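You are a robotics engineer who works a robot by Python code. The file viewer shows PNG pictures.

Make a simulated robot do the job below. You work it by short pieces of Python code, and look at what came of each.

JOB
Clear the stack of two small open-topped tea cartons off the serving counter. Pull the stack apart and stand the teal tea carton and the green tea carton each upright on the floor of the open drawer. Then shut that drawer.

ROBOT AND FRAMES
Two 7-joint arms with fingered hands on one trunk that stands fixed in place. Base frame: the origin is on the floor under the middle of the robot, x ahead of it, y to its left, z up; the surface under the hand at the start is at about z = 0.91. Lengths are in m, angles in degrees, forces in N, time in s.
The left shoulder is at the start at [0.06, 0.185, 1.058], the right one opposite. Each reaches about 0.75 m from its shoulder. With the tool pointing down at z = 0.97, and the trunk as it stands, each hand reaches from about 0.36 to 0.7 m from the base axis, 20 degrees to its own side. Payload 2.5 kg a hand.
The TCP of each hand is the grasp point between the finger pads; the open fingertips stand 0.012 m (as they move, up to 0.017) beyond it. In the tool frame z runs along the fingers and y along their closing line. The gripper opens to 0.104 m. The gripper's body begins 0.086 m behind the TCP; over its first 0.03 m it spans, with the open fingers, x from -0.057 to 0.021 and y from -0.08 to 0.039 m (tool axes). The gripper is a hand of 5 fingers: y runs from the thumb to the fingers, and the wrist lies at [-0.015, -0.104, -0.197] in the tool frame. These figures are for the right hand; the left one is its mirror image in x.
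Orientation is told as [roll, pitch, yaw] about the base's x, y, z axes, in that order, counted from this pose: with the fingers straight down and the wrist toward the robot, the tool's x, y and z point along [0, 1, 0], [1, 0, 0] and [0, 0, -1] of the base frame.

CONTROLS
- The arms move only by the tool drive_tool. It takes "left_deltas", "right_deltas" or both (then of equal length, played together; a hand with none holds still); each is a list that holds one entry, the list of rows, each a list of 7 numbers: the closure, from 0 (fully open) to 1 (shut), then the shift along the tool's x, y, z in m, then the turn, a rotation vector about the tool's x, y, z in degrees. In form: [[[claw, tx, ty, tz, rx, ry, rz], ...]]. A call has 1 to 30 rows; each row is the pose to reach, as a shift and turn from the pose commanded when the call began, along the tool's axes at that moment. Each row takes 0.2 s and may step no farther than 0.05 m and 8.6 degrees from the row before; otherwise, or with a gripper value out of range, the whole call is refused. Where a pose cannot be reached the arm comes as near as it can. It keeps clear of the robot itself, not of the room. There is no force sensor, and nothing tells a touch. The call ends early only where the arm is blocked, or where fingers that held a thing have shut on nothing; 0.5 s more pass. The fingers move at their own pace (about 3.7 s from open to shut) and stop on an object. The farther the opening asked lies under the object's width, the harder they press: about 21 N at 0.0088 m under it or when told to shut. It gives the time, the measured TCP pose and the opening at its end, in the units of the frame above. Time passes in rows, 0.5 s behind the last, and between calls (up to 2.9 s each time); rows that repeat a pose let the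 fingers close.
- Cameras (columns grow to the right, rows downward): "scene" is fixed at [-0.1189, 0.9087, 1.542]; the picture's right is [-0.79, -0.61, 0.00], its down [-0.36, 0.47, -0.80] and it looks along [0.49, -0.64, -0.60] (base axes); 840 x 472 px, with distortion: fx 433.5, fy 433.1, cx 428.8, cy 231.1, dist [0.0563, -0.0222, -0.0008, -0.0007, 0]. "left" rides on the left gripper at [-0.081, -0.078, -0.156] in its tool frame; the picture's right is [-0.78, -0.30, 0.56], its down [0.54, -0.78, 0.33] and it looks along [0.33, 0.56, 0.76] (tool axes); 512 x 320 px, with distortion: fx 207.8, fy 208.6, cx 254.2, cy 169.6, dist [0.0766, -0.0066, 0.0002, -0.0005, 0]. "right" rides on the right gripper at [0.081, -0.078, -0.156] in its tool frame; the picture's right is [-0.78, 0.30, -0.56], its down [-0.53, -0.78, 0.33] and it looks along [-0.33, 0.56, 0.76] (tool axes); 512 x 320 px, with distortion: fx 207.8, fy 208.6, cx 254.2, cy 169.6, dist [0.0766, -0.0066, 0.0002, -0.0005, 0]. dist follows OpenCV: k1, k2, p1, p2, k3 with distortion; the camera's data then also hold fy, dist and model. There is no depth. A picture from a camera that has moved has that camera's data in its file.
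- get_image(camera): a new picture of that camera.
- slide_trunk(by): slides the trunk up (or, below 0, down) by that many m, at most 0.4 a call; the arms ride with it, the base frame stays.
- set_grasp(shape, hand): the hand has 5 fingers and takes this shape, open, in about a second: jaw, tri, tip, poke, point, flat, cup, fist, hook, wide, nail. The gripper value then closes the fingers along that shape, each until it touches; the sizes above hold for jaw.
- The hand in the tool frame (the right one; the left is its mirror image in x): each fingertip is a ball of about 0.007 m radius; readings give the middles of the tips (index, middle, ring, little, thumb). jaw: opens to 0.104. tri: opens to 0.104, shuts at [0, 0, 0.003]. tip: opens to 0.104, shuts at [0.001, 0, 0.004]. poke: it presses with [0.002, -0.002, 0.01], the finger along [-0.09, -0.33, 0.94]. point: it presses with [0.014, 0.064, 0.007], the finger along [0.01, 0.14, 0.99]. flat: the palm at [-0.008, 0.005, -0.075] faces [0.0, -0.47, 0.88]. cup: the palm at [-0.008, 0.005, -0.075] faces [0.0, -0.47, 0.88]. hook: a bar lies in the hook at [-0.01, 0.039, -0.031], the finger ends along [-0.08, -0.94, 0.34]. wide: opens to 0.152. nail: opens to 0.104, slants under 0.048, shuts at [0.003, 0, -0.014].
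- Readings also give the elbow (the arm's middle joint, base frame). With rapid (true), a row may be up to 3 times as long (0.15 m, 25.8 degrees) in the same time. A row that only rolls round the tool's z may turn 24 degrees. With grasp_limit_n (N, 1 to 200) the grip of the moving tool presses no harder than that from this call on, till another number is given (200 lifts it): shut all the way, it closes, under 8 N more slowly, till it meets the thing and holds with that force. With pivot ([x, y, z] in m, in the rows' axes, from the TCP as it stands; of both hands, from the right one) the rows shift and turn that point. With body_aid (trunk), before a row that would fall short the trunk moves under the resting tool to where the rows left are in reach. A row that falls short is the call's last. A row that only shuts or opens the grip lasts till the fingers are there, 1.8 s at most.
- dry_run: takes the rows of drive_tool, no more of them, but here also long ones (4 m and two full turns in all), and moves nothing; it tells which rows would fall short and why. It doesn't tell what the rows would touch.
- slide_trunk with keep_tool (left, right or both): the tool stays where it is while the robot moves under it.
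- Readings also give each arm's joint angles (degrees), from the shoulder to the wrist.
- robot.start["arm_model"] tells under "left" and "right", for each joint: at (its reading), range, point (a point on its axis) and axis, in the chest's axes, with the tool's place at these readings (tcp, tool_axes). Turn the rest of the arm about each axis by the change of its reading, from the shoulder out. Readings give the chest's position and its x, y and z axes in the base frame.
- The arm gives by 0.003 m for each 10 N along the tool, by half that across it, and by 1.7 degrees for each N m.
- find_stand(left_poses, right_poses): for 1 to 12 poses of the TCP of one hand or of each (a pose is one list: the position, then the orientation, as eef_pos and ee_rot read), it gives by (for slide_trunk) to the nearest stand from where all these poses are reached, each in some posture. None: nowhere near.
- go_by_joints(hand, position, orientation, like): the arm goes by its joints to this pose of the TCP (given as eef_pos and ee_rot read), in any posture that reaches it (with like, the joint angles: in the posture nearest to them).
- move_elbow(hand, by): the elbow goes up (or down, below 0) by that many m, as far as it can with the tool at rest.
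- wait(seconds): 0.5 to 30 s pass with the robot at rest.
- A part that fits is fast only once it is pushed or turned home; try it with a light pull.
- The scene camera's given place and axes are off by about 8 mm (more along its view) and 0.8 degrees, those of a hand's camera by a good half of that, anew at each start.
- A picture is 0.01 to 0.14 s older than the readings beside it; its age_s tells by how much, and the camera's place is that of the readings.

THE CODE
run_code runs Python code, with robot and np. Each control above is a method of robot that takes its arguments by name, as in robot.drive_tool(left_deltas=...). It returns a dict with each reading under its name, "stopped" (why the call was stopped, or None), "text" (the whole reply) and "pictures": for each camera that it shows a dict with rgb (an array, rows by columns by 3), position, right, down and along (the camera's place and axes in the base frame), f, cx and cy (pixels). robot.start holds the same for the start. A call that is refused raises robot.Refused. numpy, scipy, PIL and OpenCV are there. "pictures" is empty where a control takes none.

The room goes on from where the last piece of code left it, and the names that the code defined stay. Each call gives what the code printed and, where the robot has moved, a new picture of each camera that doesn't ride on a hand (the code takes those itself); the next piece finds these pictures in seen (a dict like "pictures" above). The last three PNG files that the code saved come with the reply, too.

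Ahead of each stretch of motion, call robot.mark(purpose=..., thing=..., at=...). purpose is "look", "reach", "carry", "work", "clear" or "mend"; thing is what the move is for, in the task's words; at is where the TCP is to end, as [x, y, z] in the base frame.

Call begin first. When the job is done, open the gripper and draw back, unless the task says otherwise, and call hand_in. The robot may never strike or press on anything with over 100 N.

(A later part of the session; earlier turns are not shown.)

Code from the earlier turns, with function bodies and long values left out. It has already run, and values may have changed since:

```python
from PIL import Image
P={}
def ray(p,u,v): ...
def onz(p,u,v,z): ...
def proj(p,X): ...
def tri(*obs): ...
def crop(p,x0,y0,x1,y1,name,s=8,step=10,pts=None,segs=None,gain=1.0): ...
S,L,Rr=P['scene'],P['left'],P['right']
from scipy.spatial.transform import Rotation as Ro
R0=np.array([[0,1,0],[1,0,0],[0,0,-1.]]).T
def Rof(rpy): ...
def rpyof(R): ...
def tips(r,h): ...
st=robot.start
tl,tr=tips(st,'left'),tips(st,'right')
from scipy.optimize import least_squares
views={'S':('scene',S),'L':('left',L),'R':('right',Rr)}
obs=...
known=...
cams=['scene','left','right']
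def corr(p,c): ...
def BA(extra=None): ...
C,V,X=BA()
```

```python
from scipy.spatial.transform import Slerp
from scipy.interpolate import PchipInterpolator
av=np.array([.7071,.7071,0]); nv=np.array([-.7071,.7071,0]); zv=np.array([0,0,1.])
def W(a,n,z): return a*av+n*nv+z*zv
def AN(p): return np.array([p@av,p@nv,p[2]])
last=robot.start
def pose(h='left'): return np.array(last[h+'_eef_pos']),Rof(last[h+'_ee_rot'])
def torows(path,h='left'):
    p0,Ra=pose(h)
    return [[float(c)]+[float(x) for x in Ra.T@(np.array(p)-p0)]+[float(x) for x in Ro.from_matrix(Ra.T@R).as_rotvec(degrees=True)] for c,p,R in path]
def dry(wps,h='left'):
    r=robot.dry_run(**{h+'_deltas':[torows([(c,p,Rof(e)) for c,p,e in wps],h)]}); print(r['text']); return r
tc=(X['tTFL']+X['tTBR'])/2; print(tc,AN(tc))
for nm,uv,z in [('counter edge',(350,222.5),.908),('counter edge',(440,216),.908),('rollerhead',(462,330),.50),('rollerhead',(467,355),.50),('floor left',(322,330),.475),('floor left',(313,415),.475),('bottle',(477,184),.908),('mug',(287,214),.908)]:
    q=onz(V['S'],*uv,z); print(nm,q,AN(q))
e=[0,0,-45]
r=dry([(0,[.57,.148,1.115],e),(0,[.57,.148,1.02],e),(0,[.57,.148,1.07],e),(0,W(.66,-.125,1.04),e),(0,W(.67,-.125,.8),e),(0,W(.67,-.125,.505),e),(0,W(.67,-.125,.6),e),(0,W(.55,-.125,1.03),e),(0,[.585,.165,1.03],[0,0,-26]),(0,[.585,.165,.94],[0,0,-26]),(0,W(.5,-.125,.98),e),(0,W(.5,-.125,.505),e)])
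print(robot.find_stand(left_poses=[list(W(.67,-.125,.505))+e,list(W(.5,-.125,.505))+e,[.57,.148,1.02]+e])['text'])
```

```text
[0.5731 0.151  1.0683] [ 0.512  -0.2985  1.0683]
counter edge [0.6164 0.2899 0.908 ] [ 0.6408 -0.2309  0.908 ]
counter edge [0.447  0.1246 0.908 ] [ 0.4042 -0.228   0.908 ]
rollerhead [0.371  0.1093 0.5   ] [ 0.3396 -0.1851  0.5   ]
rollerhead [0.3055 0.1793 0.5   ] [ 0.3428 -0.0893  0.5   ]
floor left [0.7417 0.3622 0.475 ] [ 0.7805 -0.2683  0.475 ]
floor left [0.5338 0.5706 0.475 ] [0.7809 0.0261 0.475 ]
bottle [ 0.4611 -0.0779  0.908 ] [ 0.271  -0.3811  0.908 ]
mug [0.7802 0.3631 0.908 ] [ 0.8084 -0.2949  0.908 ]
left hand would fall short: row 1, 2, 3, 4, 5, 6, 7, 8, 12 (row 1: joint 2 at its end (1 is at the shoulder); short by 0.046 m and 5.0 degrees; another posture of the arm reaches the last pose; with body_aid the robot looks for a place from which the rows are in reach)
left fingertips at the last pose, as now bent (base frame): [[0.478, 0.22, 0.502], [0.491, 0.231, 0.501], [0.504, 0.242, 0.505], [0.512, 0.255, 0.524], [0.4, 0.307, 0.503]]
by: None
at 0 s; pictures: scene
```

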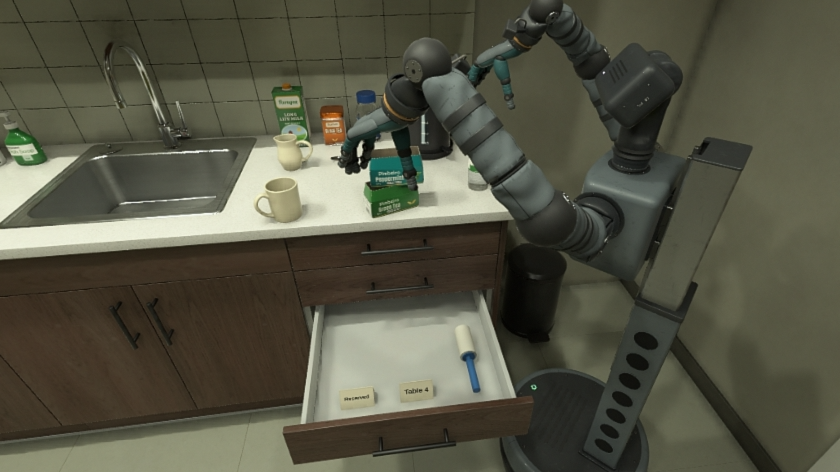

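```python
AM=robot.start['arm_model']
def chest(r=None):
    r=r or last
    return np.array(r['chest position']),np.array(r['chest axes']).T
def rotm(ax,t):
    x,y,z=ax;K=np.array([[0,-z,y],[z,0,-x],[-y,x,0]]);return np.eye(3)+np.sin(t)*K+(1-np.cos(t))*K@K
MM={h:dict(at=np.array(AM[h]['at']),rng=np.array(AM[h]['range']),pt=np.array(AM[h]['point']),ax=np.array([np.array(a)/np.linalg.norm(a) for a in AM[h]['axis']]),tcp=np.array(AM[h]['tcp']),Rt=Ro.from_matrix(np.array(AM[h]['tool_axes']).T).as_matrix()) for h in AM}
def fk(q,h='left',dz=0,full=False):
    m=MM[h];cp,cR=chest();R=cR.copy();t=cp+[0,0,dz];pts=[]
    for i in range(7):
        pts.append(R@m['pt'][i]+t)
        Ri=rotm(m['ax'][i],np.radians(q[i]-m['at'][i]))
        t=t+R@(m['pt'][i]-Ri@m['pt'][i]);R=R@Ri
    if full: return R@m['tcp']+t,R@m['Rt'],np.array(pts)
    return R@m['tcp']+t,R@m['Rt']
def ik(p,R,q0,h='left',dz=0,w=1e-5,mg=2):
    m=MM[h];q0=np.clip(q0,m['rng'][:,0]+mg+.01,m['rng'][:,1]-mg-.01)
    def f(q):
        a,b=fk(q,h,dz);return np.concatenate([a-p,.3*Ro.from_matrix(b@R.T).as_rotvec(),w*(q-q0)])
    o=least_squares(f,q0,bounds=(m['rng'][:,0]+mg,m['rng'][:,1]-mg),x_scale=50,max_nfev=60)
    return o.x,np.linalg.norm(o.fun[:6])
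print(fk(np.array(last['left_joint angles']),full=True))
rng=np.random.default_rng(0)
def sols(p,e,dz=0,h='left',n=25):
    out=[]
    for i in range(n):
        q0=rng.uniform(MM[h]['rng'][:,0],MM[h]['rng'][:,1])
        q,er=ik(np.array(p),Rof(e),q0,h,dz)
        if er<1e-3: out.append(q)
    for q in sorted(out,key=lambda q:q[0]): print('  ',q.round(0),'elbow',fk(q,h,dz,True)[2][3].round(2))
for p,dz in [([.57,.148,1.115],0),([.57,.148,1.02],0),(W(.66,-.125,.505),0),(W(.66,-.125,.505),-.15),(W(.5,-.125,.505),-.1)]:
    wr=np.array(p)+Rof(e)@[.015,-.104,-.197]
    print(p,dz,'wrist dist',np.linalg.norm(wr-[.06,.186,1.058+dz])); sols(p,e,dz)
```

```text
(array([0.3337, 0.4264, 1.2008]), array([[ 0.0008,  1.    ,  0.0009],
       [ 1.    , -0.0008,  0.001 ],
       [ 0.001 ,  0.0009, -1.    ]]), array([[0.0598, 0.1259, 1.0582],
       [0.0598, 0.1861, 1.0582],
       [0.0531, 0.2538, 1.1022],
       [0.0536, 0.4065, 1.2153],
       [0.1046, 0.4295, 1.2779],
       [0.2291, 0.4413, 1.398 ],
       [0.2623, 0.4413, 1.3541]]))
[0.57, 0.148, 1.115] 0 wrist dist 0.5162506878202043
   [ 105.    9.  -12.   31.   40. -106.  -32.] elbow [0.31 0.22 1.14]
   [ 105.    9.  -12.   31. -139.  106.  148.] elbow [0.31 0.22 1.14]
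   [ 106.   12.  -27.   31.   56. -103.  -29.] elbow [0.31 0.23 1.15]
   [ 106.   13.  -29.   31.   58. -102.  -29.] elbow [0.31 0.24 1.15]
   [ 107.   14.  -33.   31.   62. -102.  -28.] elbow [0.31 0.24 1.15]
   [116. -10.  75.  31. 128. 104. 125.] elbow [0.3  0.16 1.18]
   [121. -10.  94.  31. 109.  99. 122.] elbow [0.29 0.16 1.19]
   [125.  -9. 109.  31. -85. -95. -59.] elbow [0.29 0.16 1.21]
   [ 132.   14. -145.   31.  -12.   78.  141.] elbow [0.27 0.24 1.22]
   [ 132.   14. -145.   31.  -12.   78.  141.] elbow [0.27 0.24 1.22]
   [ 132.   -4.  145.   31. -120.  -85.  -57.] elbow [0.27 0.18 1.23]
[0.57, 0.148, 1.02] 0 wrist dist 0.47673868384559903
   [  81.    3.    7.   59. -157.  113.  144.] elbow [0.33 0.2  1.04]
   [  84.   20.  -28.   59. -119.  100.  159.] elbow [0.32 0.27 1.05]
   [ 97.  32. -62.  59. -90.  84. 163.] elbow [0.3  0.31 1.1 ]
   [ 98.  32. -66.  59.  92. -83. -17.] elbow [0.29 0.31 1.1 ]
   [106.  34. -83.  59. 105. -76. -18.] elbow [0.28 0.32 1.13]
   [ 115.   34. -101.   59.  119.  -68.  -21.] elbow [0.27 0.32 1.15]
   [120. -21. 113.  59.  97.  88. 102.] elbow [0.29 0.11 1.18]
   [123. -20. 118.  59.  92.  85. 102.] elbow [0.28 0.11 1.19]
   [125. -19. 123.  59.  88.  83. 102.] elbow [0.28 0.11 1.2 ]
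   [126. -18. 127.  59. -95. -81. -78.] elbow [0.28 0.12 1.2 ]
   [130. -14. 137.  59.  76.  76. 103.] elbow [0.27 0.13 1.22]
   [130. -14. 138.  59.  75.  75. 103.] elbow [0.27 0.13 1.22]
   [ 131.   25. -140.   59.  -24.   57.  145.] elbow [0.26 0.29 1.21]
   [ 131.   25. -141.   59.  -23.   56.  144.] elbow [0.26 0.29 1.21]
[0.5551 0.3783 0.505 ] 0 wrist dist 0.6244223253506327
[0.5551 0.3783 0.505 ] -0.15 wrist dist 0.5528139292712254
[0.4419 0.2652 0.505 ] -0.1 wrist dist 0.44041997937935573
   [ 12.  29.  -2.  75.  60. -65. -58.] elbow [0.13 0.32 0.73]
   [ 14.  40. -19.  75.  72. -54. -52.] elbow [0.13 0.36 0.76]
   [  15.   42.  -22.   75. -107.   53.  129.] elbow [0.13 0.36 0.76]
   [ 15.  43. -24.  75.  75. -51. -51.] elbow [0.13 0.36 0.77]
   [ 17.  45. -29.  75.  78. -49. -50.] elbow [0.13 0.37 0.78]
   [ 21.  49. -38.  75. -97.  44. 131.] elbow [0.14 0.38 0.79]
   [ 27.  -5.  49.  75.  14. -90. -90.] elbow [0.19 0.18 0.72]
   [ 27.  53. -49.  75.  90. -38. -48.] elbow [0.15 0.39 0.81]
   [ 35.  56. -64.  75.  98. -32. -49.] elbow [0.16 0.4  0.83]
   [  35.  -11.   65.   75.   -0.  -91. -101.] elbow [0.22 0.15 0.74]
   [ 50.  58. -88.  75. 113. -24. -54.] elbow [0.18 0.41 0.86]
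   [ 64. -12. 111.  75. 143.  81.  51.] elbow [0.3  0.15 0.84]
   [ 76.  -5. 132.  75. 127.  71.  40.] elbow [0.32 0.18 0.88]
   [  81.   50. -140.   75. -162.  -14. -115.] elbow [0.24 0.38 0.91]
   [ 83.   2. 145.  75. 117.  62.  34.] elbow [0.33 0.21 0.91]
   [  83.   48. -145.   75. -150.  -15. -124.] elbow [0.25 0.38 0.92]
   [  83.   48. -145.   75.   30.   15.   56.] elbow [0.25 0.38 0.92]
at 0 s; pictures: none, as the robot has not moved
```

```python
q0=np.array(last['left_joint angles'])
for p in [W(.507,-.2985,1.115),W(.515,-.25,1.14)]:
  for seed in ([112,22,-85,40,108,-85,-25],[107,14,-45,40,70,-100,-25]):
    q1,er=ik(p,Rof(e),np.array(seed,float))
    print(AN(p),q1.round(1),er)
    for s in np.linspace(0,1,11):
        a,b,pts=fk(q0+(q1-q0)*s,full=True); print('   ',round(s,1),AN(a),rpyof(b).round(0),AN(pts[3]).round(2))
for uv,z in [((225,222.5),.91),((257,214),1.05),((280,207),1.12),((280,207),1.10)]:
    print(onz(V['R'],*uv,z))
print(tri((V['S'],477.3,184),(V['R'],225,222.5)))
```

```text
[ 0.507  -0.2985  1.115 ] [117.8  20.5 -83.3  31.9 108.9 -88.3 -27. ] 1.4682382567570626e-06
    0.0 [0.5375 0.0655 1.2008] [ 0. -0. -0.] [0.33 0.25 1.22]
    0.1 [0.5659 0.1129 1.1599] [-11.  -3.   4.] [0.33 0.28 1.17]
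    0.2 [0.5891 0.1278 1.1059] [-22.  -4.   6.] [0.35 0.29 1.12]
    0.3 [0.6067 0.1083 1.0522] [-31.  -5.   4.] [0.37 0.27 1.08]
    0.4 [0.6167 0.0593 1.0104] [-37.  -5.  -1.] [0.39 0.25 1.05]
    0.5 [ 0.6167 -0.009   0.9875] [-41.  -6.  -8.] [0.42 0.2  1.03]
    0.6 [ 0.6057 -0.0847  0.9849] [-40.  -7. -16.] [0.44 0.16 1.04]
    0.7 [ 0.5851 -0.1571  0.9998] [-35.  -7. -26.] [0.44 0.1  1.06]
    0.8 [ 0.5589 -0.2187  1.0279] [-26.  -6. -34.] [0.44 0.05 1.09]
    0.9 [ 0.5318 -0.2661  1.0663] [-15.  -4. -41.] [0.42 0.01 1.13]
    1.0 [ 0.507  -0.2985  1.115 ] [  0.  -0. -45.] [ 0.39 -0.02  1.18]
[ 0.507  -0.2985  1.115 ] [108.3  15.9 -42.8  31.9  71.6 -99.  -27. ] 1.166491050611345e-06
    0.0 [0.5375 0.0655 1.2008] [ 0. -0. -0.] [0.33 0.25 1.22]
    0.1 [0.568  0.1175 1.1669] [-9. -4.  5.] [0.34 0.28 1.17]
    0.2 [0.5939 0.1404 1.1172] [-18.  -5.   7.] [0.35 0.28 1.12]
    0.3 [0.6152 0.1304 1.0641] [-25.  -6.   7.] [0.37 0.27 1.08]
    0.4 [0.6303 0.0897 1.0197] [-31.  -6.   3.] [0.4  0.24 1.04]
    0.5 [0.6363 0.0263 0.9923] [-34.  -6.  -3.] [0.42 0.2  1.02]
    0.6 [ 0.631  -0.0494  0.9857] [-34.  -6. -11.] [0.44 0.15 1.02]
    0.7 [ 0.6134 -0.1267  0.9988] [-30.  -7. -21.] [0.44 0.1  1.04]
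    0.8 [ 0.585  -0.1972  1.0277] [-23.  -6. -30.] [0.44 0.04 1.07]
    0.9 [ 0.5485 -0.2552  1.0677] [-13.  -4. -39.] [ 0.42 -0.    1.11]
    1.0 [ 0.507  -0.2985  1.115 ] [  0.  -0. -45.] [ 0.39 -0.04  1.15]
[ 0.515 -0.25   1.14 ] [121.4  27.9 -82.6  37.7 109.5 -93.  -26.6] 3.7316408045495015e-07
    0.0 [0.5375 0.0655 1.2008] [ 0. -0. -0.] [0.33 0.25 1.22]
    0.1 [0.5616 0.113  1.1637] [-10.  -3.   4.] [0.33 0.28 1.17]
    0.2 [0.5814 0.13   1.1149] [-20.  -4.   5.] [0.35 0.29 1.13]
    0.3 [0.5971 0.115  1.0665] [-29.  -5.   3.] [0.36 0.28 1.09]
    0.4 [0.607  0.0725 1.0293] [-35.  -6.  -2.] [0.39 0.25 1.06]
    0.5 [0.6087 0.0118 1.0097] [-38.  -7.  -9.] [0.41 0.22 1.04]
    0.6 [ 0.6009 -0.0564  1.0092] [-37.  -8. -17.] [0.43 0.17 1.04]
    0.7 [ 0.5844 -0.1223  1.0253] [-32.  -8. -26.] [0.44 0.13 1.06]
    0.8 [ 0.5621 -0.1787  1.0541] [-24.  -7. -35.] [0.44 0.08 1.1 ]
    0.9 [ 0.538  -0.2217  1.0926] [-13.  -4. -41.] [0.43 0.05 1.14]
    1.0 [ 0.515 -0.25   1.14 ] [  0.  -0. -45.] [0.4  0.02 1.19]
[ 0.515 -0.25   1.14 ] [ 109.8   22.3  -41.2   37.7   73.3 -105.5  -26.3] 1.9953381329613508e-07
    0.0 [0.5375 0.0655 1.2008] [ 0. -0. -0.] [0.33 0.25 1.22]
    0.1 [0.5632 0.1169 1.1698] [-8. -3.  4.] [0.33 0.28 1.17]
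    0.2 [0.5851 0.1411 1.1247] [-16.  -5.   6.] [0.35 0.29 1.13]
    0.3 [0.6036 0.1349 1.0769] [-23.  -5.   5.] [0.37 0.28 1.08]
    0.4 [0.6174 0.1007 1.0371] [-29.  -6.   2.] [0.39 0.25 1.05]
    0.5 [0.6242 0.0454 1.0131] [-32.  -6.  -5.] [0.41 0.21 1.03]
    0.6 [ 0.6216 -0.0218  1.0084] [-32.  -7. -13.] [0.43 0.17 1.03]
    0.7 [ 0.6084 -0.0915  1.0224] [-28.  -7. -22.] [0.44 0.12 1.05]
    0.8 [ 0.585  -0.1558  1.0518] [-21.  -6. -31.] [0.44 0.07 1.07]
    0.9 [ 0.5531 -0.2096  1.0923] [-12.  -4. -39.] [0.43 0.02 1.11]
    1.0 [ 0.515 -0.25   1.14 ] [  0.   0. -45.] [ 0.4  -0.01  1.16]
[ 0.4577 -0.0717  0.91  ]
[ 0.4521 -0.0681  1.05  ]
[ 0.4494 -0.0639  1.12  ]
[ 0.4614 -0.0781  1.1   ]
(array([ 0.4563, -0.0707,  0.913 ]), [0.0004, 0.0004])
at 0 s; pictures: none, as the robot has not moved
```

```python
def show(r):
    global last
    last=r
    print('t',r['t'],'stopped',r['stopped'])
    print(' L',r['left_eef_pos'],AN(np.array(r['left_eef_pos'])),r['left_ee_rot'],r['left_gripper_width'],r['left_joint angles'])
    print(' tips',r['left_fingertips'])
    print(' R',r['right_eef_pos'],'chest',r['chest position'])
def snap(c='left',name=None):
    p=robot.get_image(camera=c)['pictures'][c]
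    im=Image.fromarray(p['rgb']); im.resize((im.width*2,im.height*2),Image.LANCZOS).save((name or c)+'.png'); return p
p1=W(.515,-.205,1.15)
q1,er=ik(p1,Rof(e),np.array([120,33,-85,48,110,-92,-26.]));print(q1,er)
robot.mark(purpose='reach',thing='teal tea carton',at=[float(x) for x in W(.507,-.2985,1.016)])
try:
    r=robot.go_by_joints(hand='left',position=[float(x) for x in p1],orientation=e,like=[float(x) for x in q1]); show(r); print(r['text'])
    L1=snap()
except robot.Refused as ex: print('refused',ex)
```

```text
[124.1359  36.7113 -83.3672  47.6598 111.4912 -95.2585 -24.1524] 1.519849667408287e-07
refused it found no way there; nothing moved
at 0 s; pictures: scene
```

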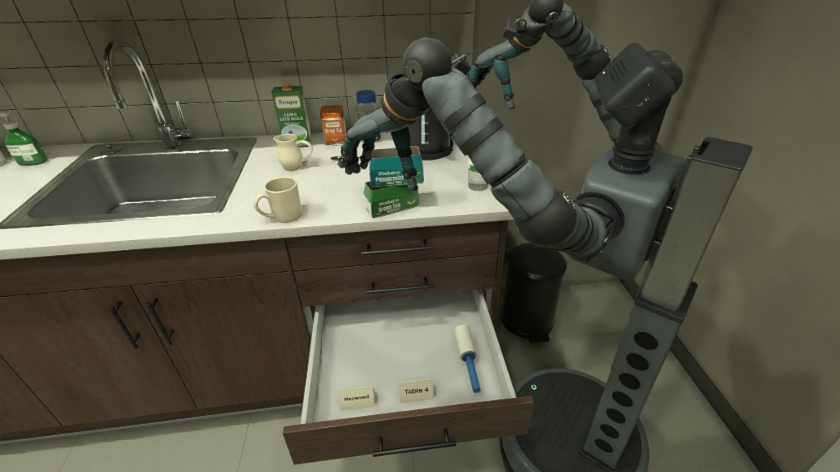

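```python
def ik3(p,R,q0,j3,dz=0):
    m=MM['left']
    def f(q):
        a,b=fk(q,'left',dz);return np.concatenate([a-p,.3*Ro.from_matrix(b@R.T).as_rotvec(),[1e-3*(q[2]-j3)]])
    o=least_squares(f,q0,bounds=(m['rng'][:,0]+2,m['rng'][:,1]-2),x_scale=50,max_nfev=60)
    return o.x,np.linalg.norm(o.fun[:6])
out=[]
for a in [.50,.55]:
 for n in [-.16,-.1,-.04,0.02]:
  for z in [1.03,1.07,1.11,1.15]:
   for yaw in [-45,-20]:
    for j3 in [-50,-70,-90]:
      q1,er=ik3(W(a,n,z),Rof([0,0,yaw]),np.array([110,45,j3,60,110,-92,-20.]),j3)
      if er>1e-3: continue
      pp=np.array([AN(fk(q0+(q1-q0)*s)[0]) for s in np.linspace(0,1,21)])
      sag=z-pp[:,2].min()
      if sag<.06: print(a,n,z,yaw,q1.round(0),'sag',round(sag,3),'nmax',pp[:,1].max().round(3),'len',np.linalg.norm(np.diff(pp,axis=0),axis=1).sum().round(3))
```

```text
001 nmax 0.12 len 0.315
0.5 -0.04 1.03 -20 [126.  85. -90. 108. 101. -87.   6.] sag 0.003 nmax 0.131 len 0.337
0.5 -0.04 1.07 -45 [  97.   74.  -50.   90.  109. -102.  -19.] sag 0.012 nmax 0.12 len 0.3
0.5 -0.04 1.07 -45 [113.  77. -70.  90. 113. -98. -21.] sag 0.016 nmax 0.126 len 0.315
0.5 -0.04 1.07 -45 [129.  77. -90.  90. 117. -94. -23.] sag 0.02 nmax 0.132 len 0.331
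0.5 -0.04 1.07 -20 [ 98.  78. -50. 102.  98. -99.   7.] sag 0.01 nmax 0.116 len 0.292
0.5 -0.04 1.07 -20 [115.  80. -70. 102. 101. -95.   7.] sag 0.014 nmax 0.125 len 0.31
0.5 -0.04 1.07 -20 [132.  80. -90. 102. 104. -92.   6.] sag 0.018 nmax 0.132 len 0.329
0.5 -0.04 1.11 -45 [ 105.   68.  -50.   82.  107. -110.  -18.] sag 0.036 nmax 0.127 len 0.312
0.5 -0.04 1.11 -45 [ 119.   71.  -70.   82.  113. -104.  -20.] sag 0.04 nmax 0.131 len 0.324
0.5 -0.04 1.11 -45 [ 134.   71.  -90.   82.  118. -100.  -22.] sag 0.045 nmax 0.135 len 0.339
0.5 -0.04 1.11 -20 [ 106.   71.  -50.   94.   97. -107.    7.] sag 0.034 nmax 0.124 len 0.303
0.5 -0.04 1.11 -20 [ 121.   74.  -70.   94.  101. -102.    7.] sag 0.037 nmax 0.129 len 0.317
0.5 -0.04 1.11 -20 [137.  75. -90.  94. 105. -97.   5.] sag 0.042 nmax 0.134 len 0.333
0.5 0.02 1.03 -45 [ 88.  90. -50.  96. 116. -96. -30.] sag -0.0 nmax 0.12 len 0.254
0.5 0.02 1.03 -45 [108.  90. -70.  96. 116. -97. -30.] sag -0.0 nmax 0.135 len 0.28
0.5 0.02 1.03 -45 [128.  90. -90.  96. 116. -97. -29.] sag 0.002 nmax 0.147 len 0.305
0.5 0.02 1.03 -20 [ 89.  96. -50. 108. 106. -90.  -3.] sag -0.0 nmax 0.116 len 0.246
0.5 0.02 1.03 -20 [111.  95. -70. 108. 104. -92.  -2.] sag -0.0 nmax 0.133 len 0.277
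0.5 0.02 1.03 -20 [132.  94. -90. 108. 103. -94.  -2.] sag 0.001 nmax 0.149 len 0.308
0.5 0.02 1.07 -45 [  98.   83.  -50.   89.  113. -106.  -26.] sag 0.005 nmax 0.129 len 0.251
0.5 0.02 1.07 -45 [ 116.   84.  -70.   89.  115. -104.  -27.] sag 0.01 nmax 0.139 len 0.273
0.5 0.02 1.07 -45 [ 134.   85.  -90.   89.  117. -102.  -27.] sag 0.016 nmax 0.148 len 0.296
0.5 0.02 1.07 -20 [  99.   88.  -50.  101.  104. -101.   -0.] sag 0.002 nmax 0.125 len 0.241
0.5 0.02 1.07 -20 [ 119.   88.  -70.  101.  104. -100.   -0.] sag 0.007 nmax 0.138 len 0.268
0.5 0.02 1.07 -20 [ 138.   88.  -90.  101.  105. -100.   -1.] sag 0.013 nmax 0.149 len 0.294
0.5 0.02 1.11 -45 [ 123.   78.  -70.   82.  114. -111.  -25.] sag 0.032 nmax 0.144 len 0.28
0.5 0.02 1.11 -45 [ 139.   78.  -90.   82.  118. -107.  -26.] sag 0.04 nmax 0.149 len 0.301
0.5 0.02 1.11 -20 [ 108.   80.  -50.   94.  101. -110.    1.] sag 0.022 nmax 0.134 len 0.25
0.5 0.02 1.11 -20 [ 126.   82.  -70.   94.  104. -107.    0.] sag 0.028 nmax 0.142 len 0.272
0.5 0.02 1.11 -20 [ 143.   82.  -90.   94.  106. -105.   -0.] sag 0.036 nmax 0.149 len 0.295
0.5 0.02 1.15 -20 [ 132.   74.  -70.   85.  102. -113.   -0.] sag 0.058 nmax 0.146 len 0.293
0.55 -0.16 1.03 -45 [ 91.  52. -50.  71.  93. -95. -24.] sag 0.03 nmax 0.123 len 0.469
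0.55 -0.16 1.03 -45 [102.  56. -70.  71. 104. -87. -25.] sag 0.029 nmax 0.123 len 0.467
0.55 -0.16 1.03 -45 [114.  57. -90.  71. 114. -81. -28.] sag 0.031 nmax 0.122 len 0.467
0.55 -0.16 1.03 -20 [ 89.  56. -50.  86.  81. -92.   6.] sag 0.029 nmax 0.118 len 0.461
0.55 -0.16 1.03 -20 [102.  60. -70.  86.  90. -84.   7.] sag 0.027 nmax 0.12 len 0.461
0.55 -0.16 1.03 -20 [116.  61. -90.  86.  97. -77.   6.] sag 0.028 nmax 0.121 len 0.463
0.55 -0.16 1.07 -45 [  98.   48.  -50.   64.   92. -101.  -25.] sag 0.054 nmax 0.13 len 0.48
0.55 -0.16 1.07 -45 [108.  52. -70.  64. 104. -93. -26.] sag 0.054 nmax 0.128 len 0.476
0.55 -0.16 1.07 -45 [119.  53. -90.  64. 115. -86. -28.] sag 0.056 nmax 0.126 len 0.475
0.55 -0.16 1.07 -20 [ 96.  52. -50.  79.  81. -98.   5.] sag 0.052 nmax 0.124 len 0.468
0.55 -0.16 1.07 -20 [108.  56. -70.  79.  91. -89.   5.] sag 0.05 nmax 0.124 len 0.465
0.55 -0.16 1.07 -20 [121.  57. -90.  79.  99. -82.   5.] sag 0.051 nmax 0.124 len 0.466
0.55 -0.1 1.03 -45 [ 90.  63. -50.  78. 100. -96. -26.] sag 0.016 nmax 0.123 len 0.393
0.55 -0.1 1.03 -45 [103.  66. -70.  78. 108. -90. -28.] sag 0.017 nmax 0.125 len 0.398
0.55 -0.1 1.03 -45 [117.  67. -90.  78. 115. -84. -30.] sag 0.02 nmax 0.128 len 0.405
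0.55 -0.1 1.03 -20 [ 88.  68. -50.  92.  88. -92.   3.] sag 0.013 nmax 0.117 len 0.382
0.55 -0.1 1.03 -20 [103.  71. -70.  92.  94. -85.   3.] sag 0.014 nmax 0.122 len 0.391
0.55 -0.1 1.03 -20 [119.  72. -90.  92.  99. -80.   2.] sag 0.017 nmax 0.127 len 0.401
0.55 -0.1 1.07 -45 [  98.   58.  -50.   71.   98. -103.  -26.] sag 0.038 nmax 0.13 len 0.402
0.55 -0.1 1.07 -45 [109.  62. -70.  71. 107. -96. -28.] sag 0.039 nmax 0.131 len 0.404
0.55 -0.1 1.07 -45 [122.  63. -90.  71. 115. -90. -30.] sag 0.043 nmax 0.132 len 0.41
0.55 -0.1 1.07 -20 [ 96.  63. -50.  85.  87. -99.   2.] sag 0.034 nmax 0.124 len 0.387
0.55 -0.1 1.07 -20 [110.  66. -70.  85.  95. -91.   2.] sag 0.035 nmax 0.127 len 0.393
0.55 -0.1 1.07 -20 [124.  67. -90.  85. 101. -85.   1.] sag 0.038 nmax 0.13 len 0.401
0.55 -0.04 1.03 -45 [ 89.  73. -50.  80. 105. -98. -31.] sag 0.006 nmax 0.127 len 0.33
0.55 -0.04 1.03 -45 [104.  76. -70.  80. 111. -94. -32.] sag 0.009 nmax 0.133 len 0.342
0.55 -0.04 1.03 -45 [120.  76. -90.  80. 115. -90. -34.] sag 0.013 nmax 0.138 len 0.356
0.55 -0.04 1.03 -20 [ 88.  79. -50.  95.  95. -91.  -3.] sag 0.003 nmax 0.12 len 0.315
0.55 -0.04 1.03 -20 [105.  81. -70.  95.  98. -88.  -3.] sag 0.006 nmax 0.129 len 0.333
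0.55 -0.04 1.03 -20 [123.  81. -90.  95. 101. -85.  -4.] sag 0.01 nmax 0.137 len 0.351
0.55 -0.04 1.07 -45 [  98.   68.  -50.   74.  103. -106.  -30.] sag 0.025 nmax 0.135 len 0.337
0.55 -0.04 1.07 -45 [ 111.   71.  -70.   74.  110. -100.  -31.] sag 0.029 nmax 0.138 len 0.347
0.55 -0.04 1.07 -45 [125.  71. -90.  74. 116. -96. -33.] sag 0.034 nmax 0.141 len 0.359
0.55 -0.04 1.07 -20 [  97.   73.  -50.   88.   93. -100.   -3.] sag 0.019 nmax 0.128 len 0.319
0.55 -0.04 1.07 -20 [112.  76. -70.  88.  98. -95.  -3.] sag 0.023 nmax 0.134 len 0.333
0.55 -0.04 1.07 -20 [128.  76. -90.  88. 102. -90.  -4.] sag 0.029 nmax 0.14 len 0.349
0.55 -0.04 1.11 -45 [ 106.   61.  -50.   65.   99. -113.  -30.] sag 0.053 nmax 0.144 len 0.359
0.55 -0.04 1.11 -45 [ 118.   64.  -70.   65.  108. -106.  -32.] sag 0.057 nmax 0.145 len 0.365
0.55 -0.04 1.11 -20 [ 105.   67.  -50.   80.   90. -107.   -4.] sag 0.046 nmax 0.137 len 0.337
0.55 -0.04 1.11 -20 [ 119.   70.  -70.   80.   97. -101.   -4.] sag 0.05 nmax 0.14 len 0.347
0.55 -0.04 1.11 -20 [133.  71. -90.  80. 103. -96.  -5.] sag 0.055 nmax 0.142 len 0.36
0.55 0.02 1.03 -45 [  89.   82.  -50.   80.  110. -101.  -37.] sag 0.001 nmax 0.136 len 0.283
0.55 0.02 1.03 -45 [106.  83. -70.  80. 113. -99. -38.] sag 0.004 nmax 0.146 len 0.302
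0.55 0.02 1.03 -45 [124.  84. -90.  80. 115. -97. -39.] sag 0.009 nmax 0.154 len 0.322
0.55 0.02 1.03 -20 [ 88.  89. -50.  94. 101. -91. -11.] sag 0.0 nmax 0.128 len 0.265
0.55 0.02 1.03 -20 [108.  89. -70.  94. 102. -91. -11.] sag 0.001 nmax 0.142 len 0.292
0.55 0.02 1.03 -20 [127.  89. -90.  94. 102. -91. -11.] sag 0.005 nmax 0.154 len 0.318
0.55 0.02 1.07 -45 [  99.   76.  -50.   73.  106. -110.  -35.] sag 0.016 nmax 0.146 len 0.289
0.55 0.02 1.07 -45 [ 114.   78.  -70.   73.  111. -106.  -37.] sag 0.022 nmax 0.151 len 0.305
0.55 0.02 1.07 -45 [ 130.   78.  -90.   73.  115. -103.  -38.] sag 0.029 nmax 0.156 len 0.322
0.55 0.02 1.07 -20 [  98.   82.  -50.   88.   98. -102.   -9.] sag 0.009 nmax 0.138 len 0.267
0.55 0.02 1.07 -20 [115.  83. -70.  88. 101. -99. -10.] sag 0.015 nmax 0.147 len 0.29
0.55 0.02 1.07 -20 [133.  84. -90.  88. 103. -97. -10.] sag 0.022 nmax 0.156 len 0.313
0.55 0.02 1.11 -45 [ 121.   71.  -70.   65.  108. -112.  -36.] sag 0.049 nmax 0.157 len 0.323
0.55 0.02 1.11 -45 [ 135.   72.  -90.   65.  114. -108.  -38.] sag 0.057 nmax 0.159 len 0.339
0.55 0.02 1.11 -20 [ 107.   75.  -50.   80.   94. -110.   -9.] sag 0.035 nmax 0.147 len 0.285
0.55 0.02 1.11 -20 [ 122.   77.  -70.   80.   99. -106.  -10.] sag 0.04 nmax 0.152 len 0.302
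0.55 0.02 1.11 -20 [ 138.   78.  -90.   80.  103. -102.  -11.] sag 0.048 nmax 0.156 len 0.322
at 0 s; pictures: none, as the robot has not moved
```

```python
p1=W(.505,-.10,1.08)
q1,er=ik3(p1,Rof(e),np.array([112,62,-70,78,110,-96,-22.]),-70)
pp=np.array([AN(fk(q0+(q1-q0)*s)[0]) for s in np.linspace(0,1,21)]);print(q1,er,1.08-pp[:,2].min())
robot.mark(purpose='reach',thing='teal tea carton',at=[float(x) for x in W(.507,-.2985,1.016)])
try:
    r=robot.go_by_joints(hand='left',position=[float(x) for x in p1],orientation=e,like=[float(x) for x in q1]); show(r)
    L1=snap()
except robot.Refused as ex: print('refused',ex)
```

```text
[111.3948  65.5855 -70.      83.5352 109.723  -95.2116 -17.6696] 5.228067426567444e-09 0.031796522819777184
t 3.9 stopped None
 L [0.4295, 0.2875, 1.0787] [ 0.507  -0.1004  1.0787] [0.1, -0.1, -45.1] 0.1036 [108.7, 65.5, -65.6, 84.2, 108.3, -96.6, -17.0]
 tips [[-0.0061, 0.0581, 0.0032], [0.0105, 0.0592, 0.0037], [0.0277, 0.0601, -0.0004], [0.0429, 0.0573, -0.0193], [-0.0001, -0.0596, 0.0025]]
 R [0.3811, 0.0275, 1.2075] chest [0.0031, 0.0028, 1.057]
at 4 s; pictures: scene, left.png
```

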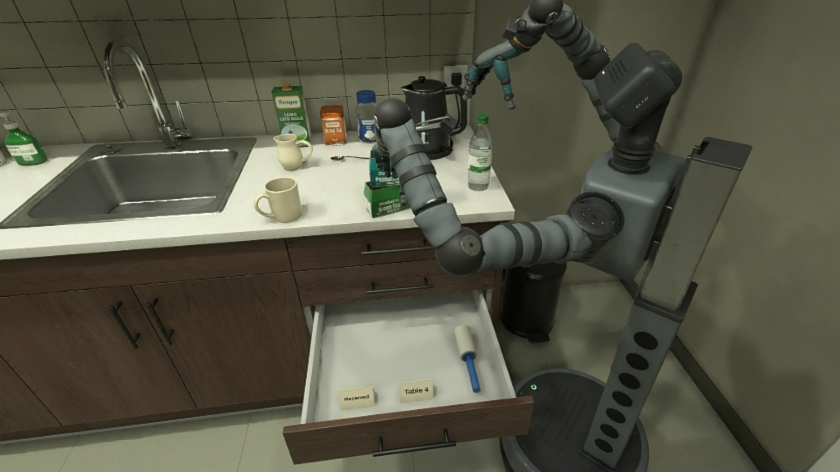

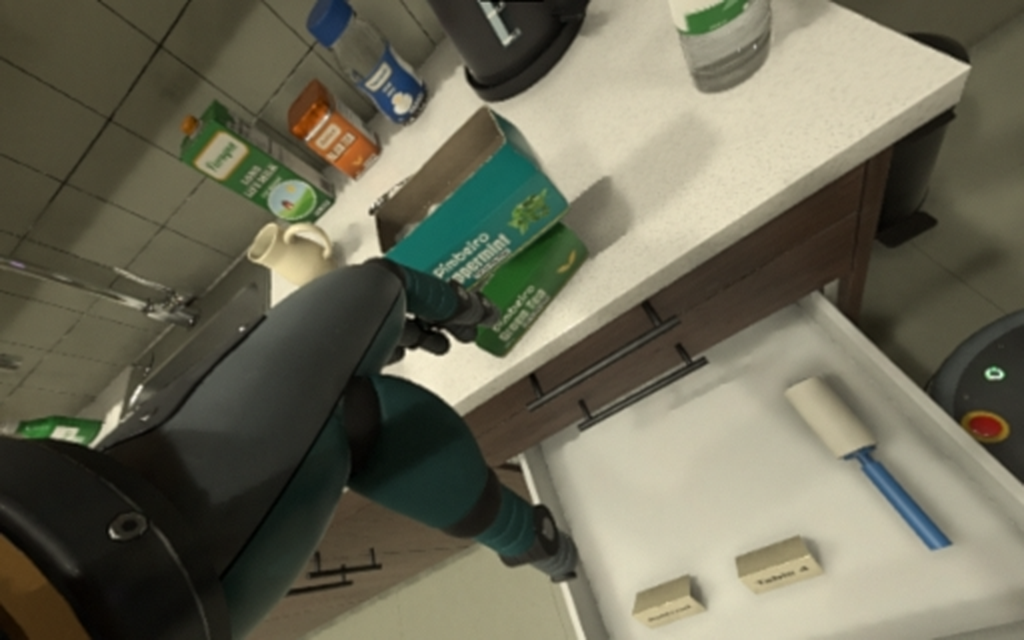

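```python
L1c=corr(L1,C['left'])
allp=np.array(list(X.values()))
crop(L1c,175,45,305,185,'a.png',8,10,pts=allp,gain=1.2)
crop(L1c,250,135,490,320,'b.png',5,10,pts=allp,gain=1.2)
S1=seen['scene']
crop(corr(S1,C['scene']),440,60,530,230,'c.png',6,10,pts=tips(last,'right'),gain=1.2)
```

```text
at 4 s; pictures: a.png, b.png, c.png
```

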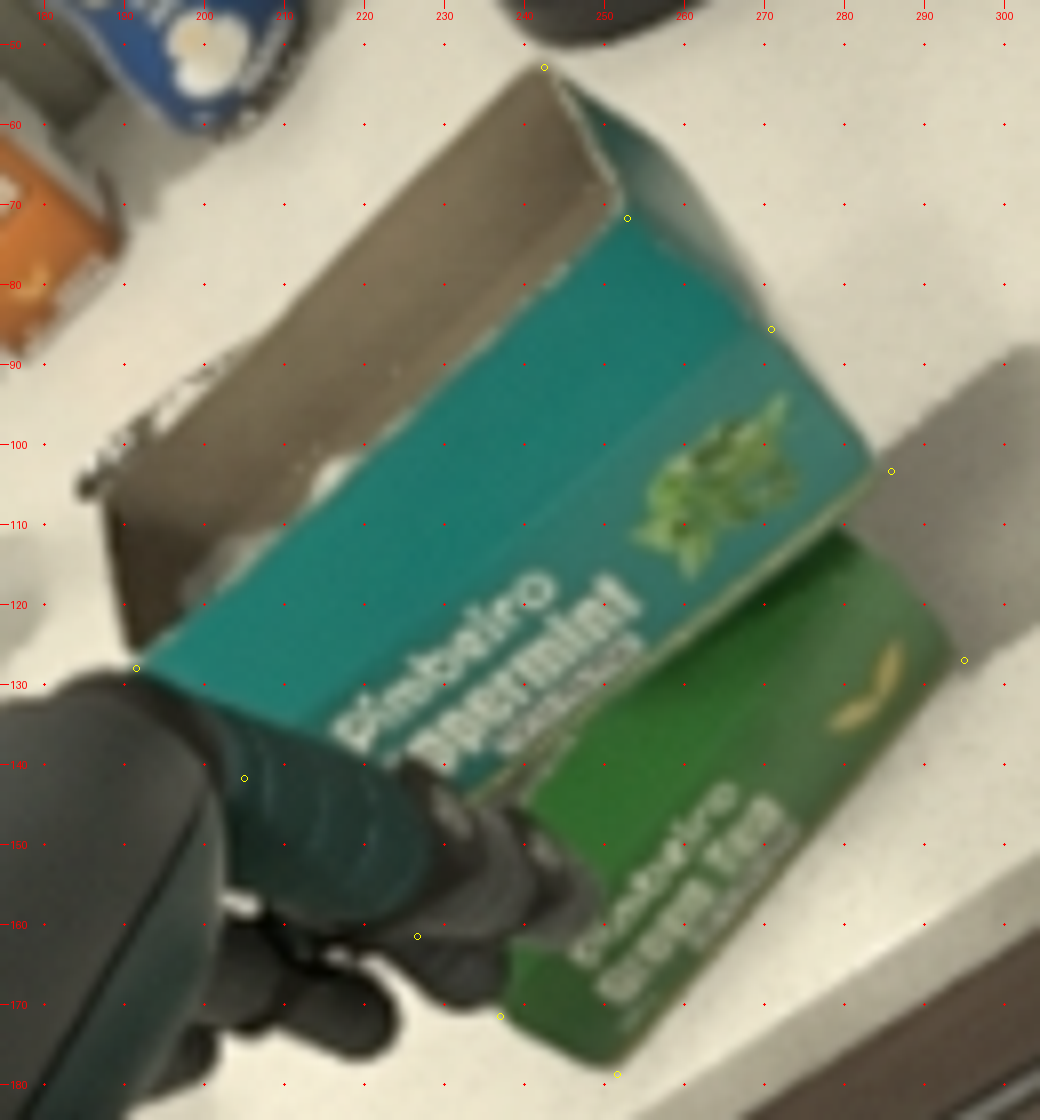

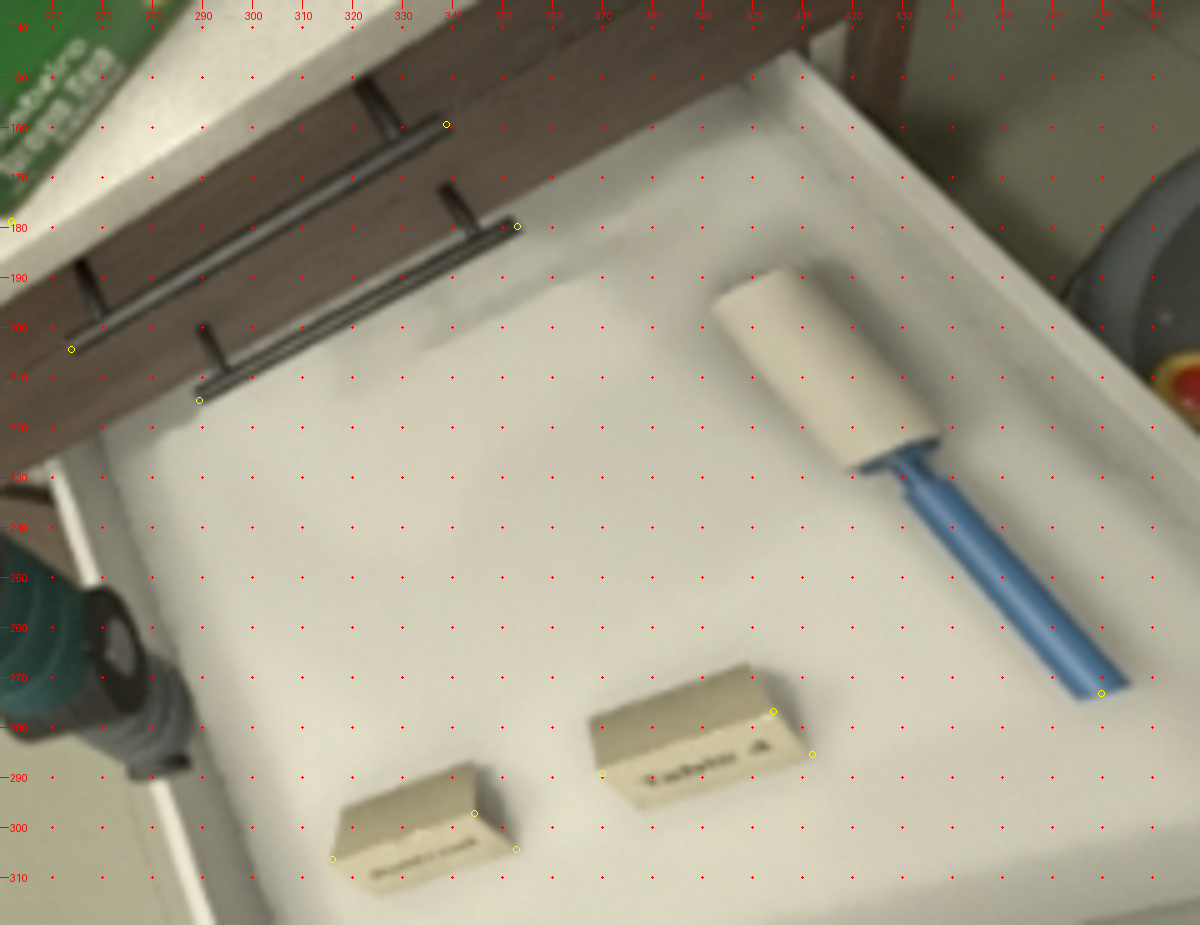

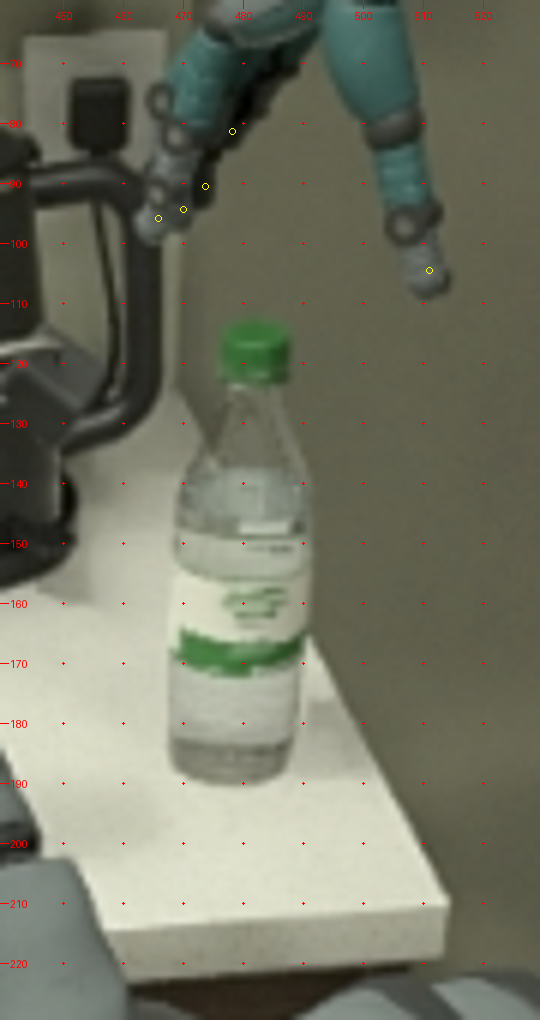

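```python
views['L1']=('left',L1)
for n,uv in dict(h1l=(263.6,203.8),h1r=(338.6,159),h2l=(289.3,213.8),h2r=(353,179.8),rol=(470,273),t4l=(369.8,288.8),t4r=(404,275.8),t4br=(411.3,284.7),rsl=(315.8,306.2),rsr=(344.6,296.8),rsbr=(353,304.3),tTBR=(242.5,52),tTFR=(252.3,70.5),tTFL=(191,127),tMFR=(270,84.5),tBFR=(284.8,103),gBFR=(294,126.3),gBFL=(250.5,178.5)).items(): obs[n]['L1']=uv
obs['tTBL']=dict(R=(188,59.5),L1=(187,106.5))
obs['t4kr']=dict(L1=(399.3,267),R=(28,224))
obs['t4kl']=dict(L1=(367,278.3),R=(22.3,193.7))
obs['rskr']=dict(L1=(344,286.7),R=(17,170))
obs['rskl']=dict(L1=(318,296),R=(10.5,143))
obs['t4bl']=dict(L1=(377.7,296.3),S=(400.3,401.7))
obs['rsbl']=dict(L1=(324.5,313.7),S=(340.5,409.3))
obs['corner']=dict(L1=(485,33),S=(514.3,209.7),R=(169.7,288))
del obs['tMFL']['R']
def ex(X):
    ks=['t4br','rsbr','t4kr','t4kl','rskr','rskl','t4bl','rsbl'];m=np.mean([X[k][2] for k in ks])
    return [(X[k][2]-m)/.001 for k in ks]+[(X['corner'][2]-X['gBFL'][2])/.001]
C,V,X=BA(ex)
for c in C: print(c,C[c][:3],np.degrees(C[c][3:]))
for n in X: print(n,X[n],AN(X[n]))
tc=np.mean([X[k] for k in ['tTFL','tTFR','tTBL','tTBR']],0);print('tc',tc,AN(tc))
for uv in [(392,196),(419,229)]: print('roller edge',AN(onz(V['L1'],*uv,.5)))
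print('cap',tri((V['S'],482,117),(V['R'],280,207)))
```

```text
res tMFR R [ 0.1013 -1.2073]
  res gMFL R [ 0.3138 -1.2241]
  res gBFL R [-0.1941 -2.1366]
scene [ 0.0109 -0.0078  0.0041] [ 1.1693 -0.4752  0.3064]
left [-0.0005 -0.0011 -0.0033] [-0.2279  0.2141 -0.047 ]
right [ 0.0006  0.001  -0.0044] [-0.4054  0.1713 -0.1934]
h1l [0.6019 0.2778 0.8095] [ 0.622  -0.2292  0.8095]
h1r [0.4615 0.137  0.8093] [ 0.4232 -0.2294  0.8093]
h2l [0.6018 0.2778 0.6641] [ 0.622  -0.2291  0.6641]
h2r [0.4615 0.1372 0.664 ] [ 0.4233 -0.2293  0.664 ]
h3l [0.3198 0.5591 0.517 ] [0.6215 0.1692 0.517 ]
h3r [0.1796 0.4185 0.517 ] [0.4229 0.169  0.517 ]
rol [0.2223 0.2581 0.5042] [0.3397 0.0253 0.5042]
t4l [0.3869 0.3845 0.5344] [ 0.5454 -0.0017  0.5344]
t4r [0.3267 0.3208 0.5325] [ 0.4578 -0.0042  0.5325]
t4br [0.3103 0.3358 0.4826] [0.4568 0.0181 0.4826]
rsl [0.5019 0.4955 0.5322] [ 0.7053 -0.0045  0.5322]
rsr [0.4376 0.4334 0.5353] [ 0.6159 -0.003   0.5353]
rsbr [0.4227 0.4504 0.4827] [0.6174 0.0196 0.4827]
dfl [0.4883 0.6696 0.5866] [0.8188 0.1282 0.5866]
dflb [0.5007 0.66   0.5857] [0.8208 0.1127 0.5857]
tTFL [0.5958 0.2111 1.0706] [ 0.5706 -0.272   1.0706]
tTFR [0.5112 0.1258 1.0717] [ 0.4504 -0.2725  1.0717]
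tTBR [0.5456 0.0914 1.072 ] [ 0.4504 -0.3211  1.072 ]
tMFL [0.5989 0.2178 1.0383] [ 0.5775 -0.2695  1.0383]
tMFR [0.5024 0.1241 1.0404] [ 0.443  -0.2675  1.0404]
tBFR [0.502  0.1226 0.9946] [ 0.4416 -0.2683  0.9946]
gTFL [0.5825 0.2331 0.9922] [ 0.5767 -0.247   0.9922]
gMFL [0.5791 0.2409 0.9626] [ 0.5798 -0.2391  0.9626]
gBFL [0.5837 0.2397 0.9111] [ 0.5823 -0.2432  0.9111]
gBFR [0.5254 0.1191 0.9112] [ 0.4558 -0.2873  0.9112]
tTBL [0.6299 0.1766 1.0715] [ 0.5703 -0.3206  1.0715]
t4kr [0.3404 0.305  0.4826] [ 0.4564 -0.025   0.4826]
t4kl [0.4037 0.3682 0.4826] [ 0.5458 -0.0251  0.4826]
rskr [0.4542 0.4196 0.4826] [ 0.6179 -0.0245  0.4826]
rskl [0.5153 0.481  0.4826] [ 0.7045 -0.0242  0.4826]
t4bl [0.3718 0.3999 0.4826] [0.5457 0.0198 0.4826]
rsbl [0.4854 0.5136 0.4826] [0.7064 0.0199 0.4826]
corner [ 0.304  -0.0197  0.9111] [ 0.2011 -0.2289  0.9111]
tc [0.5706 0.1512 1.0715] [ 0.5104 -0.2966  1.0715]
roller edge [ 0.3619 -0.1899  0.5   ]
roller edge [ 0.3617 -0.0877  0.5   ]
cap (array([ 0.4471, -0.0609,  1.1244]), [0.0006, 0.0006])
at 4 s; pictures: none, as the robot has not moved
```

```python
def smooth(wps,c0,v=.18,rad=.04,h='left',N=None,w=35):
    # wps: (claw,pos,rpy[,radius]); rounded polyline with eased timing
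    p0,Ra=pose(h)
    K=[np.r_[p0,0,0,0,c0]]+[np.r_[k[1],Ro.from_matrix(Rof(k[2])@Ra.T).as_rotvec(degrees=True),k[0]] for k in wps]
    rs=[0]+[k[3] if len(k)>3 else rad for k in wps]
    dist=lambda A,B:max(np.linalg.norm((A-B)[:3]),np.linalg.norm((A-B)[3:6])*v/w,1e-6)
    D=[K[0]]
    for i in range(1,len(K)-1):
        l0,l1=dist(K[i-1],K[i]),dist(K[i],K[i+1])
        A=K[i]+(K[i-1]-K[i])*min(rs[i]/l0,.5);B=K[i]+(K[i+1]-K[i])*min(rs[i]/l1,.5)
        D+=[(1-t)**2*A+2*t*(1-t)*K[i]+t*t*B for t in np.linspace(0,1,15)]
    D.append(K[-1]);D=np.array(D)
    s=np.r_[0,np.cumsum([dist(D[i],D[i+1]) for i in range(len(D)-1)])]
    N=N or int(min(30,np.ceil(s[-1]/(v*.2))+3))
    wt=np.array([min(1,(i+.7)/2.5,(N-i-.4)/4) for i in range(N)]);u=np.cumsum(wt)/wt.sum()*s[-1]
    out=[]
    for x in u:
        k=np.array([np.interp(x,s,D[:,j]) for j in range(7)])
        out.append((k[6],k[:3],Ro.from_rotvec(k[3:6],degrees=True).as_matrix()@Ra))
    return out
def pr(path):
    for c,p,R in path: print('  ',round(c,2),AN(p),rpyof(R).round(1))
def dryp(path): print(robot.dry_run(left_deltas=[torows(path)])['text'])
def go(path,**k):
    r=robot.drive_tool(left_deltas=[torows(path)],**k); show(r); return r
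gT=W(.5054,-.2966,1.024)
path=smooth([(0,W(.506,-.19,1.11),e),(0,W(.5054,-.2966,1.11),e,.025),(0.05,gT,e)],0,v=.14)
pr(path);dryp(path)
dry([(0,W(.506,-.19,1.11),e),(0,W(.5054,-.2966,1.11),e),(0,gT,e),(0,gT+.03*zv,e),(0,W(.47,-.125,1.05),e),(0,W(.46,-.125,.9),e),(0,W(.46,-.125,.7),e),(0,W(.455,-.125,.51),e)]);
```

```text
0.0 [ 0.5069 -0.1077  1.0812] [  0.1  -0.1 -45.1]
   0.0 [ 0.5067 -0.1254  1.0874] [  0.1  -0.1 -45.1]
   0.0 [ 0.5064 -0.1514  1.0965] [  0.  -0. -45.]
   0.0 [ 0.5062 -0.1779  1.1042] [  0.  -0. -45.]
   0.0 [ 0.5059 -0.2051  1.1087] [  0.  -0. -45.]
   0.0 [ 0.5058 -0.2326  1.11  ] [  0.   0. -45.]
   0.0 [ 0.5056 -0.2601  1.11  ] [  0.   0. -45.]
   0.0 [ 0.5054 -0.2871  1.1063] [  0.   0. -45.]
   0.02 [ 0.5054 -0.2966  1.0819] [  0.   0. -45.]
   0.03 [ 0.5054 -0.2966  1.0571] [  0.   0. -45.]
   0.04 [ 0.5054 -0.2966  1.0392] [  0.   0. -45.]
   0.05 [ 0.5054 -0.2966  1.0281] [  0.   0. -45.]
   0.05 [ 0.5054 -0.2966  1.024 ] [  0.   0. -45.]
every row is in reach
left fingertips at the last pose, as now bent (base frame): [[0.602, 0.102, 1.022], [0.615, 0.113, 1.021], [0.628, 0.124, 1.025], [0.636, 0.137, 1.044], [0.524, 0.188, 1.023]]
every row is in reach
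left fingertips at the last pose, as now bent (base frame): [[0.444, 0.187, 0.508], [0.457, 0.198, 0.507], [0.469, 0.21, 0.511], [0.478, 0.222, 0.53], [0.365, 0.274, 0.509]]
at 4 s; pictures: scene
```

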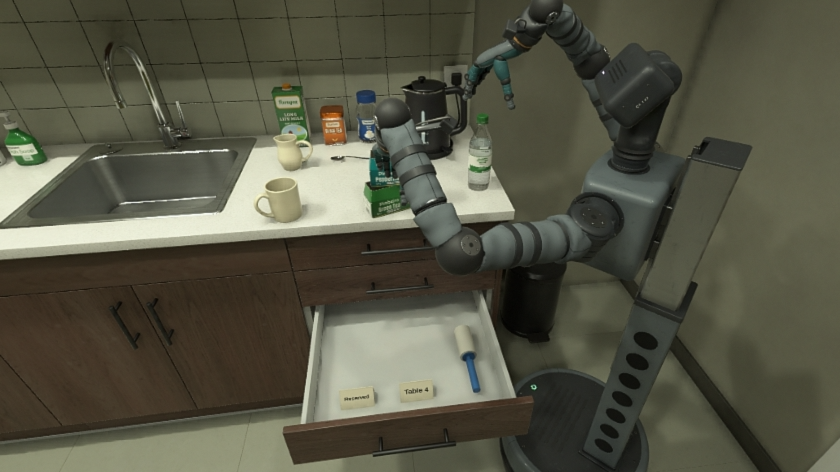

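```python
robot.mark(purpose='reach',thing='teal tea carton',at=[float(x) for x in gT])
path=smooth([(0,W(.506,-.19,1.11),e),(0,W(.5054,-.2966,1.11),e,.025),(0.12,gT,e)],0,v=.13)
go(path); L2=snap(); R2=snap('right')
```

```text
t 7.9 stopped None
 L [0.5653, 0.1454, 1.0244] [ 0.5025 -0.2969  1.0244] [-0.1, -0.1, -45.0] 0.0908 [101.5, 34.4, -71.4, 62.4, 96.6, -80.7, -14.7]
 tips [[-0.0061, 0.0539, 0.0039], [0.0109, 0.053, 0.0046], [0.0269, 0.0531, -0.0004], [0.042, 0.0505, -0.0165], [-0.0005, -0.0537, 0.0038]]
 R [0.3811, 0.0273, 1.2075] chest [0.0057, 0.001, 1.0578]
at 8 s; pictures: scene, left.png, right.png
```

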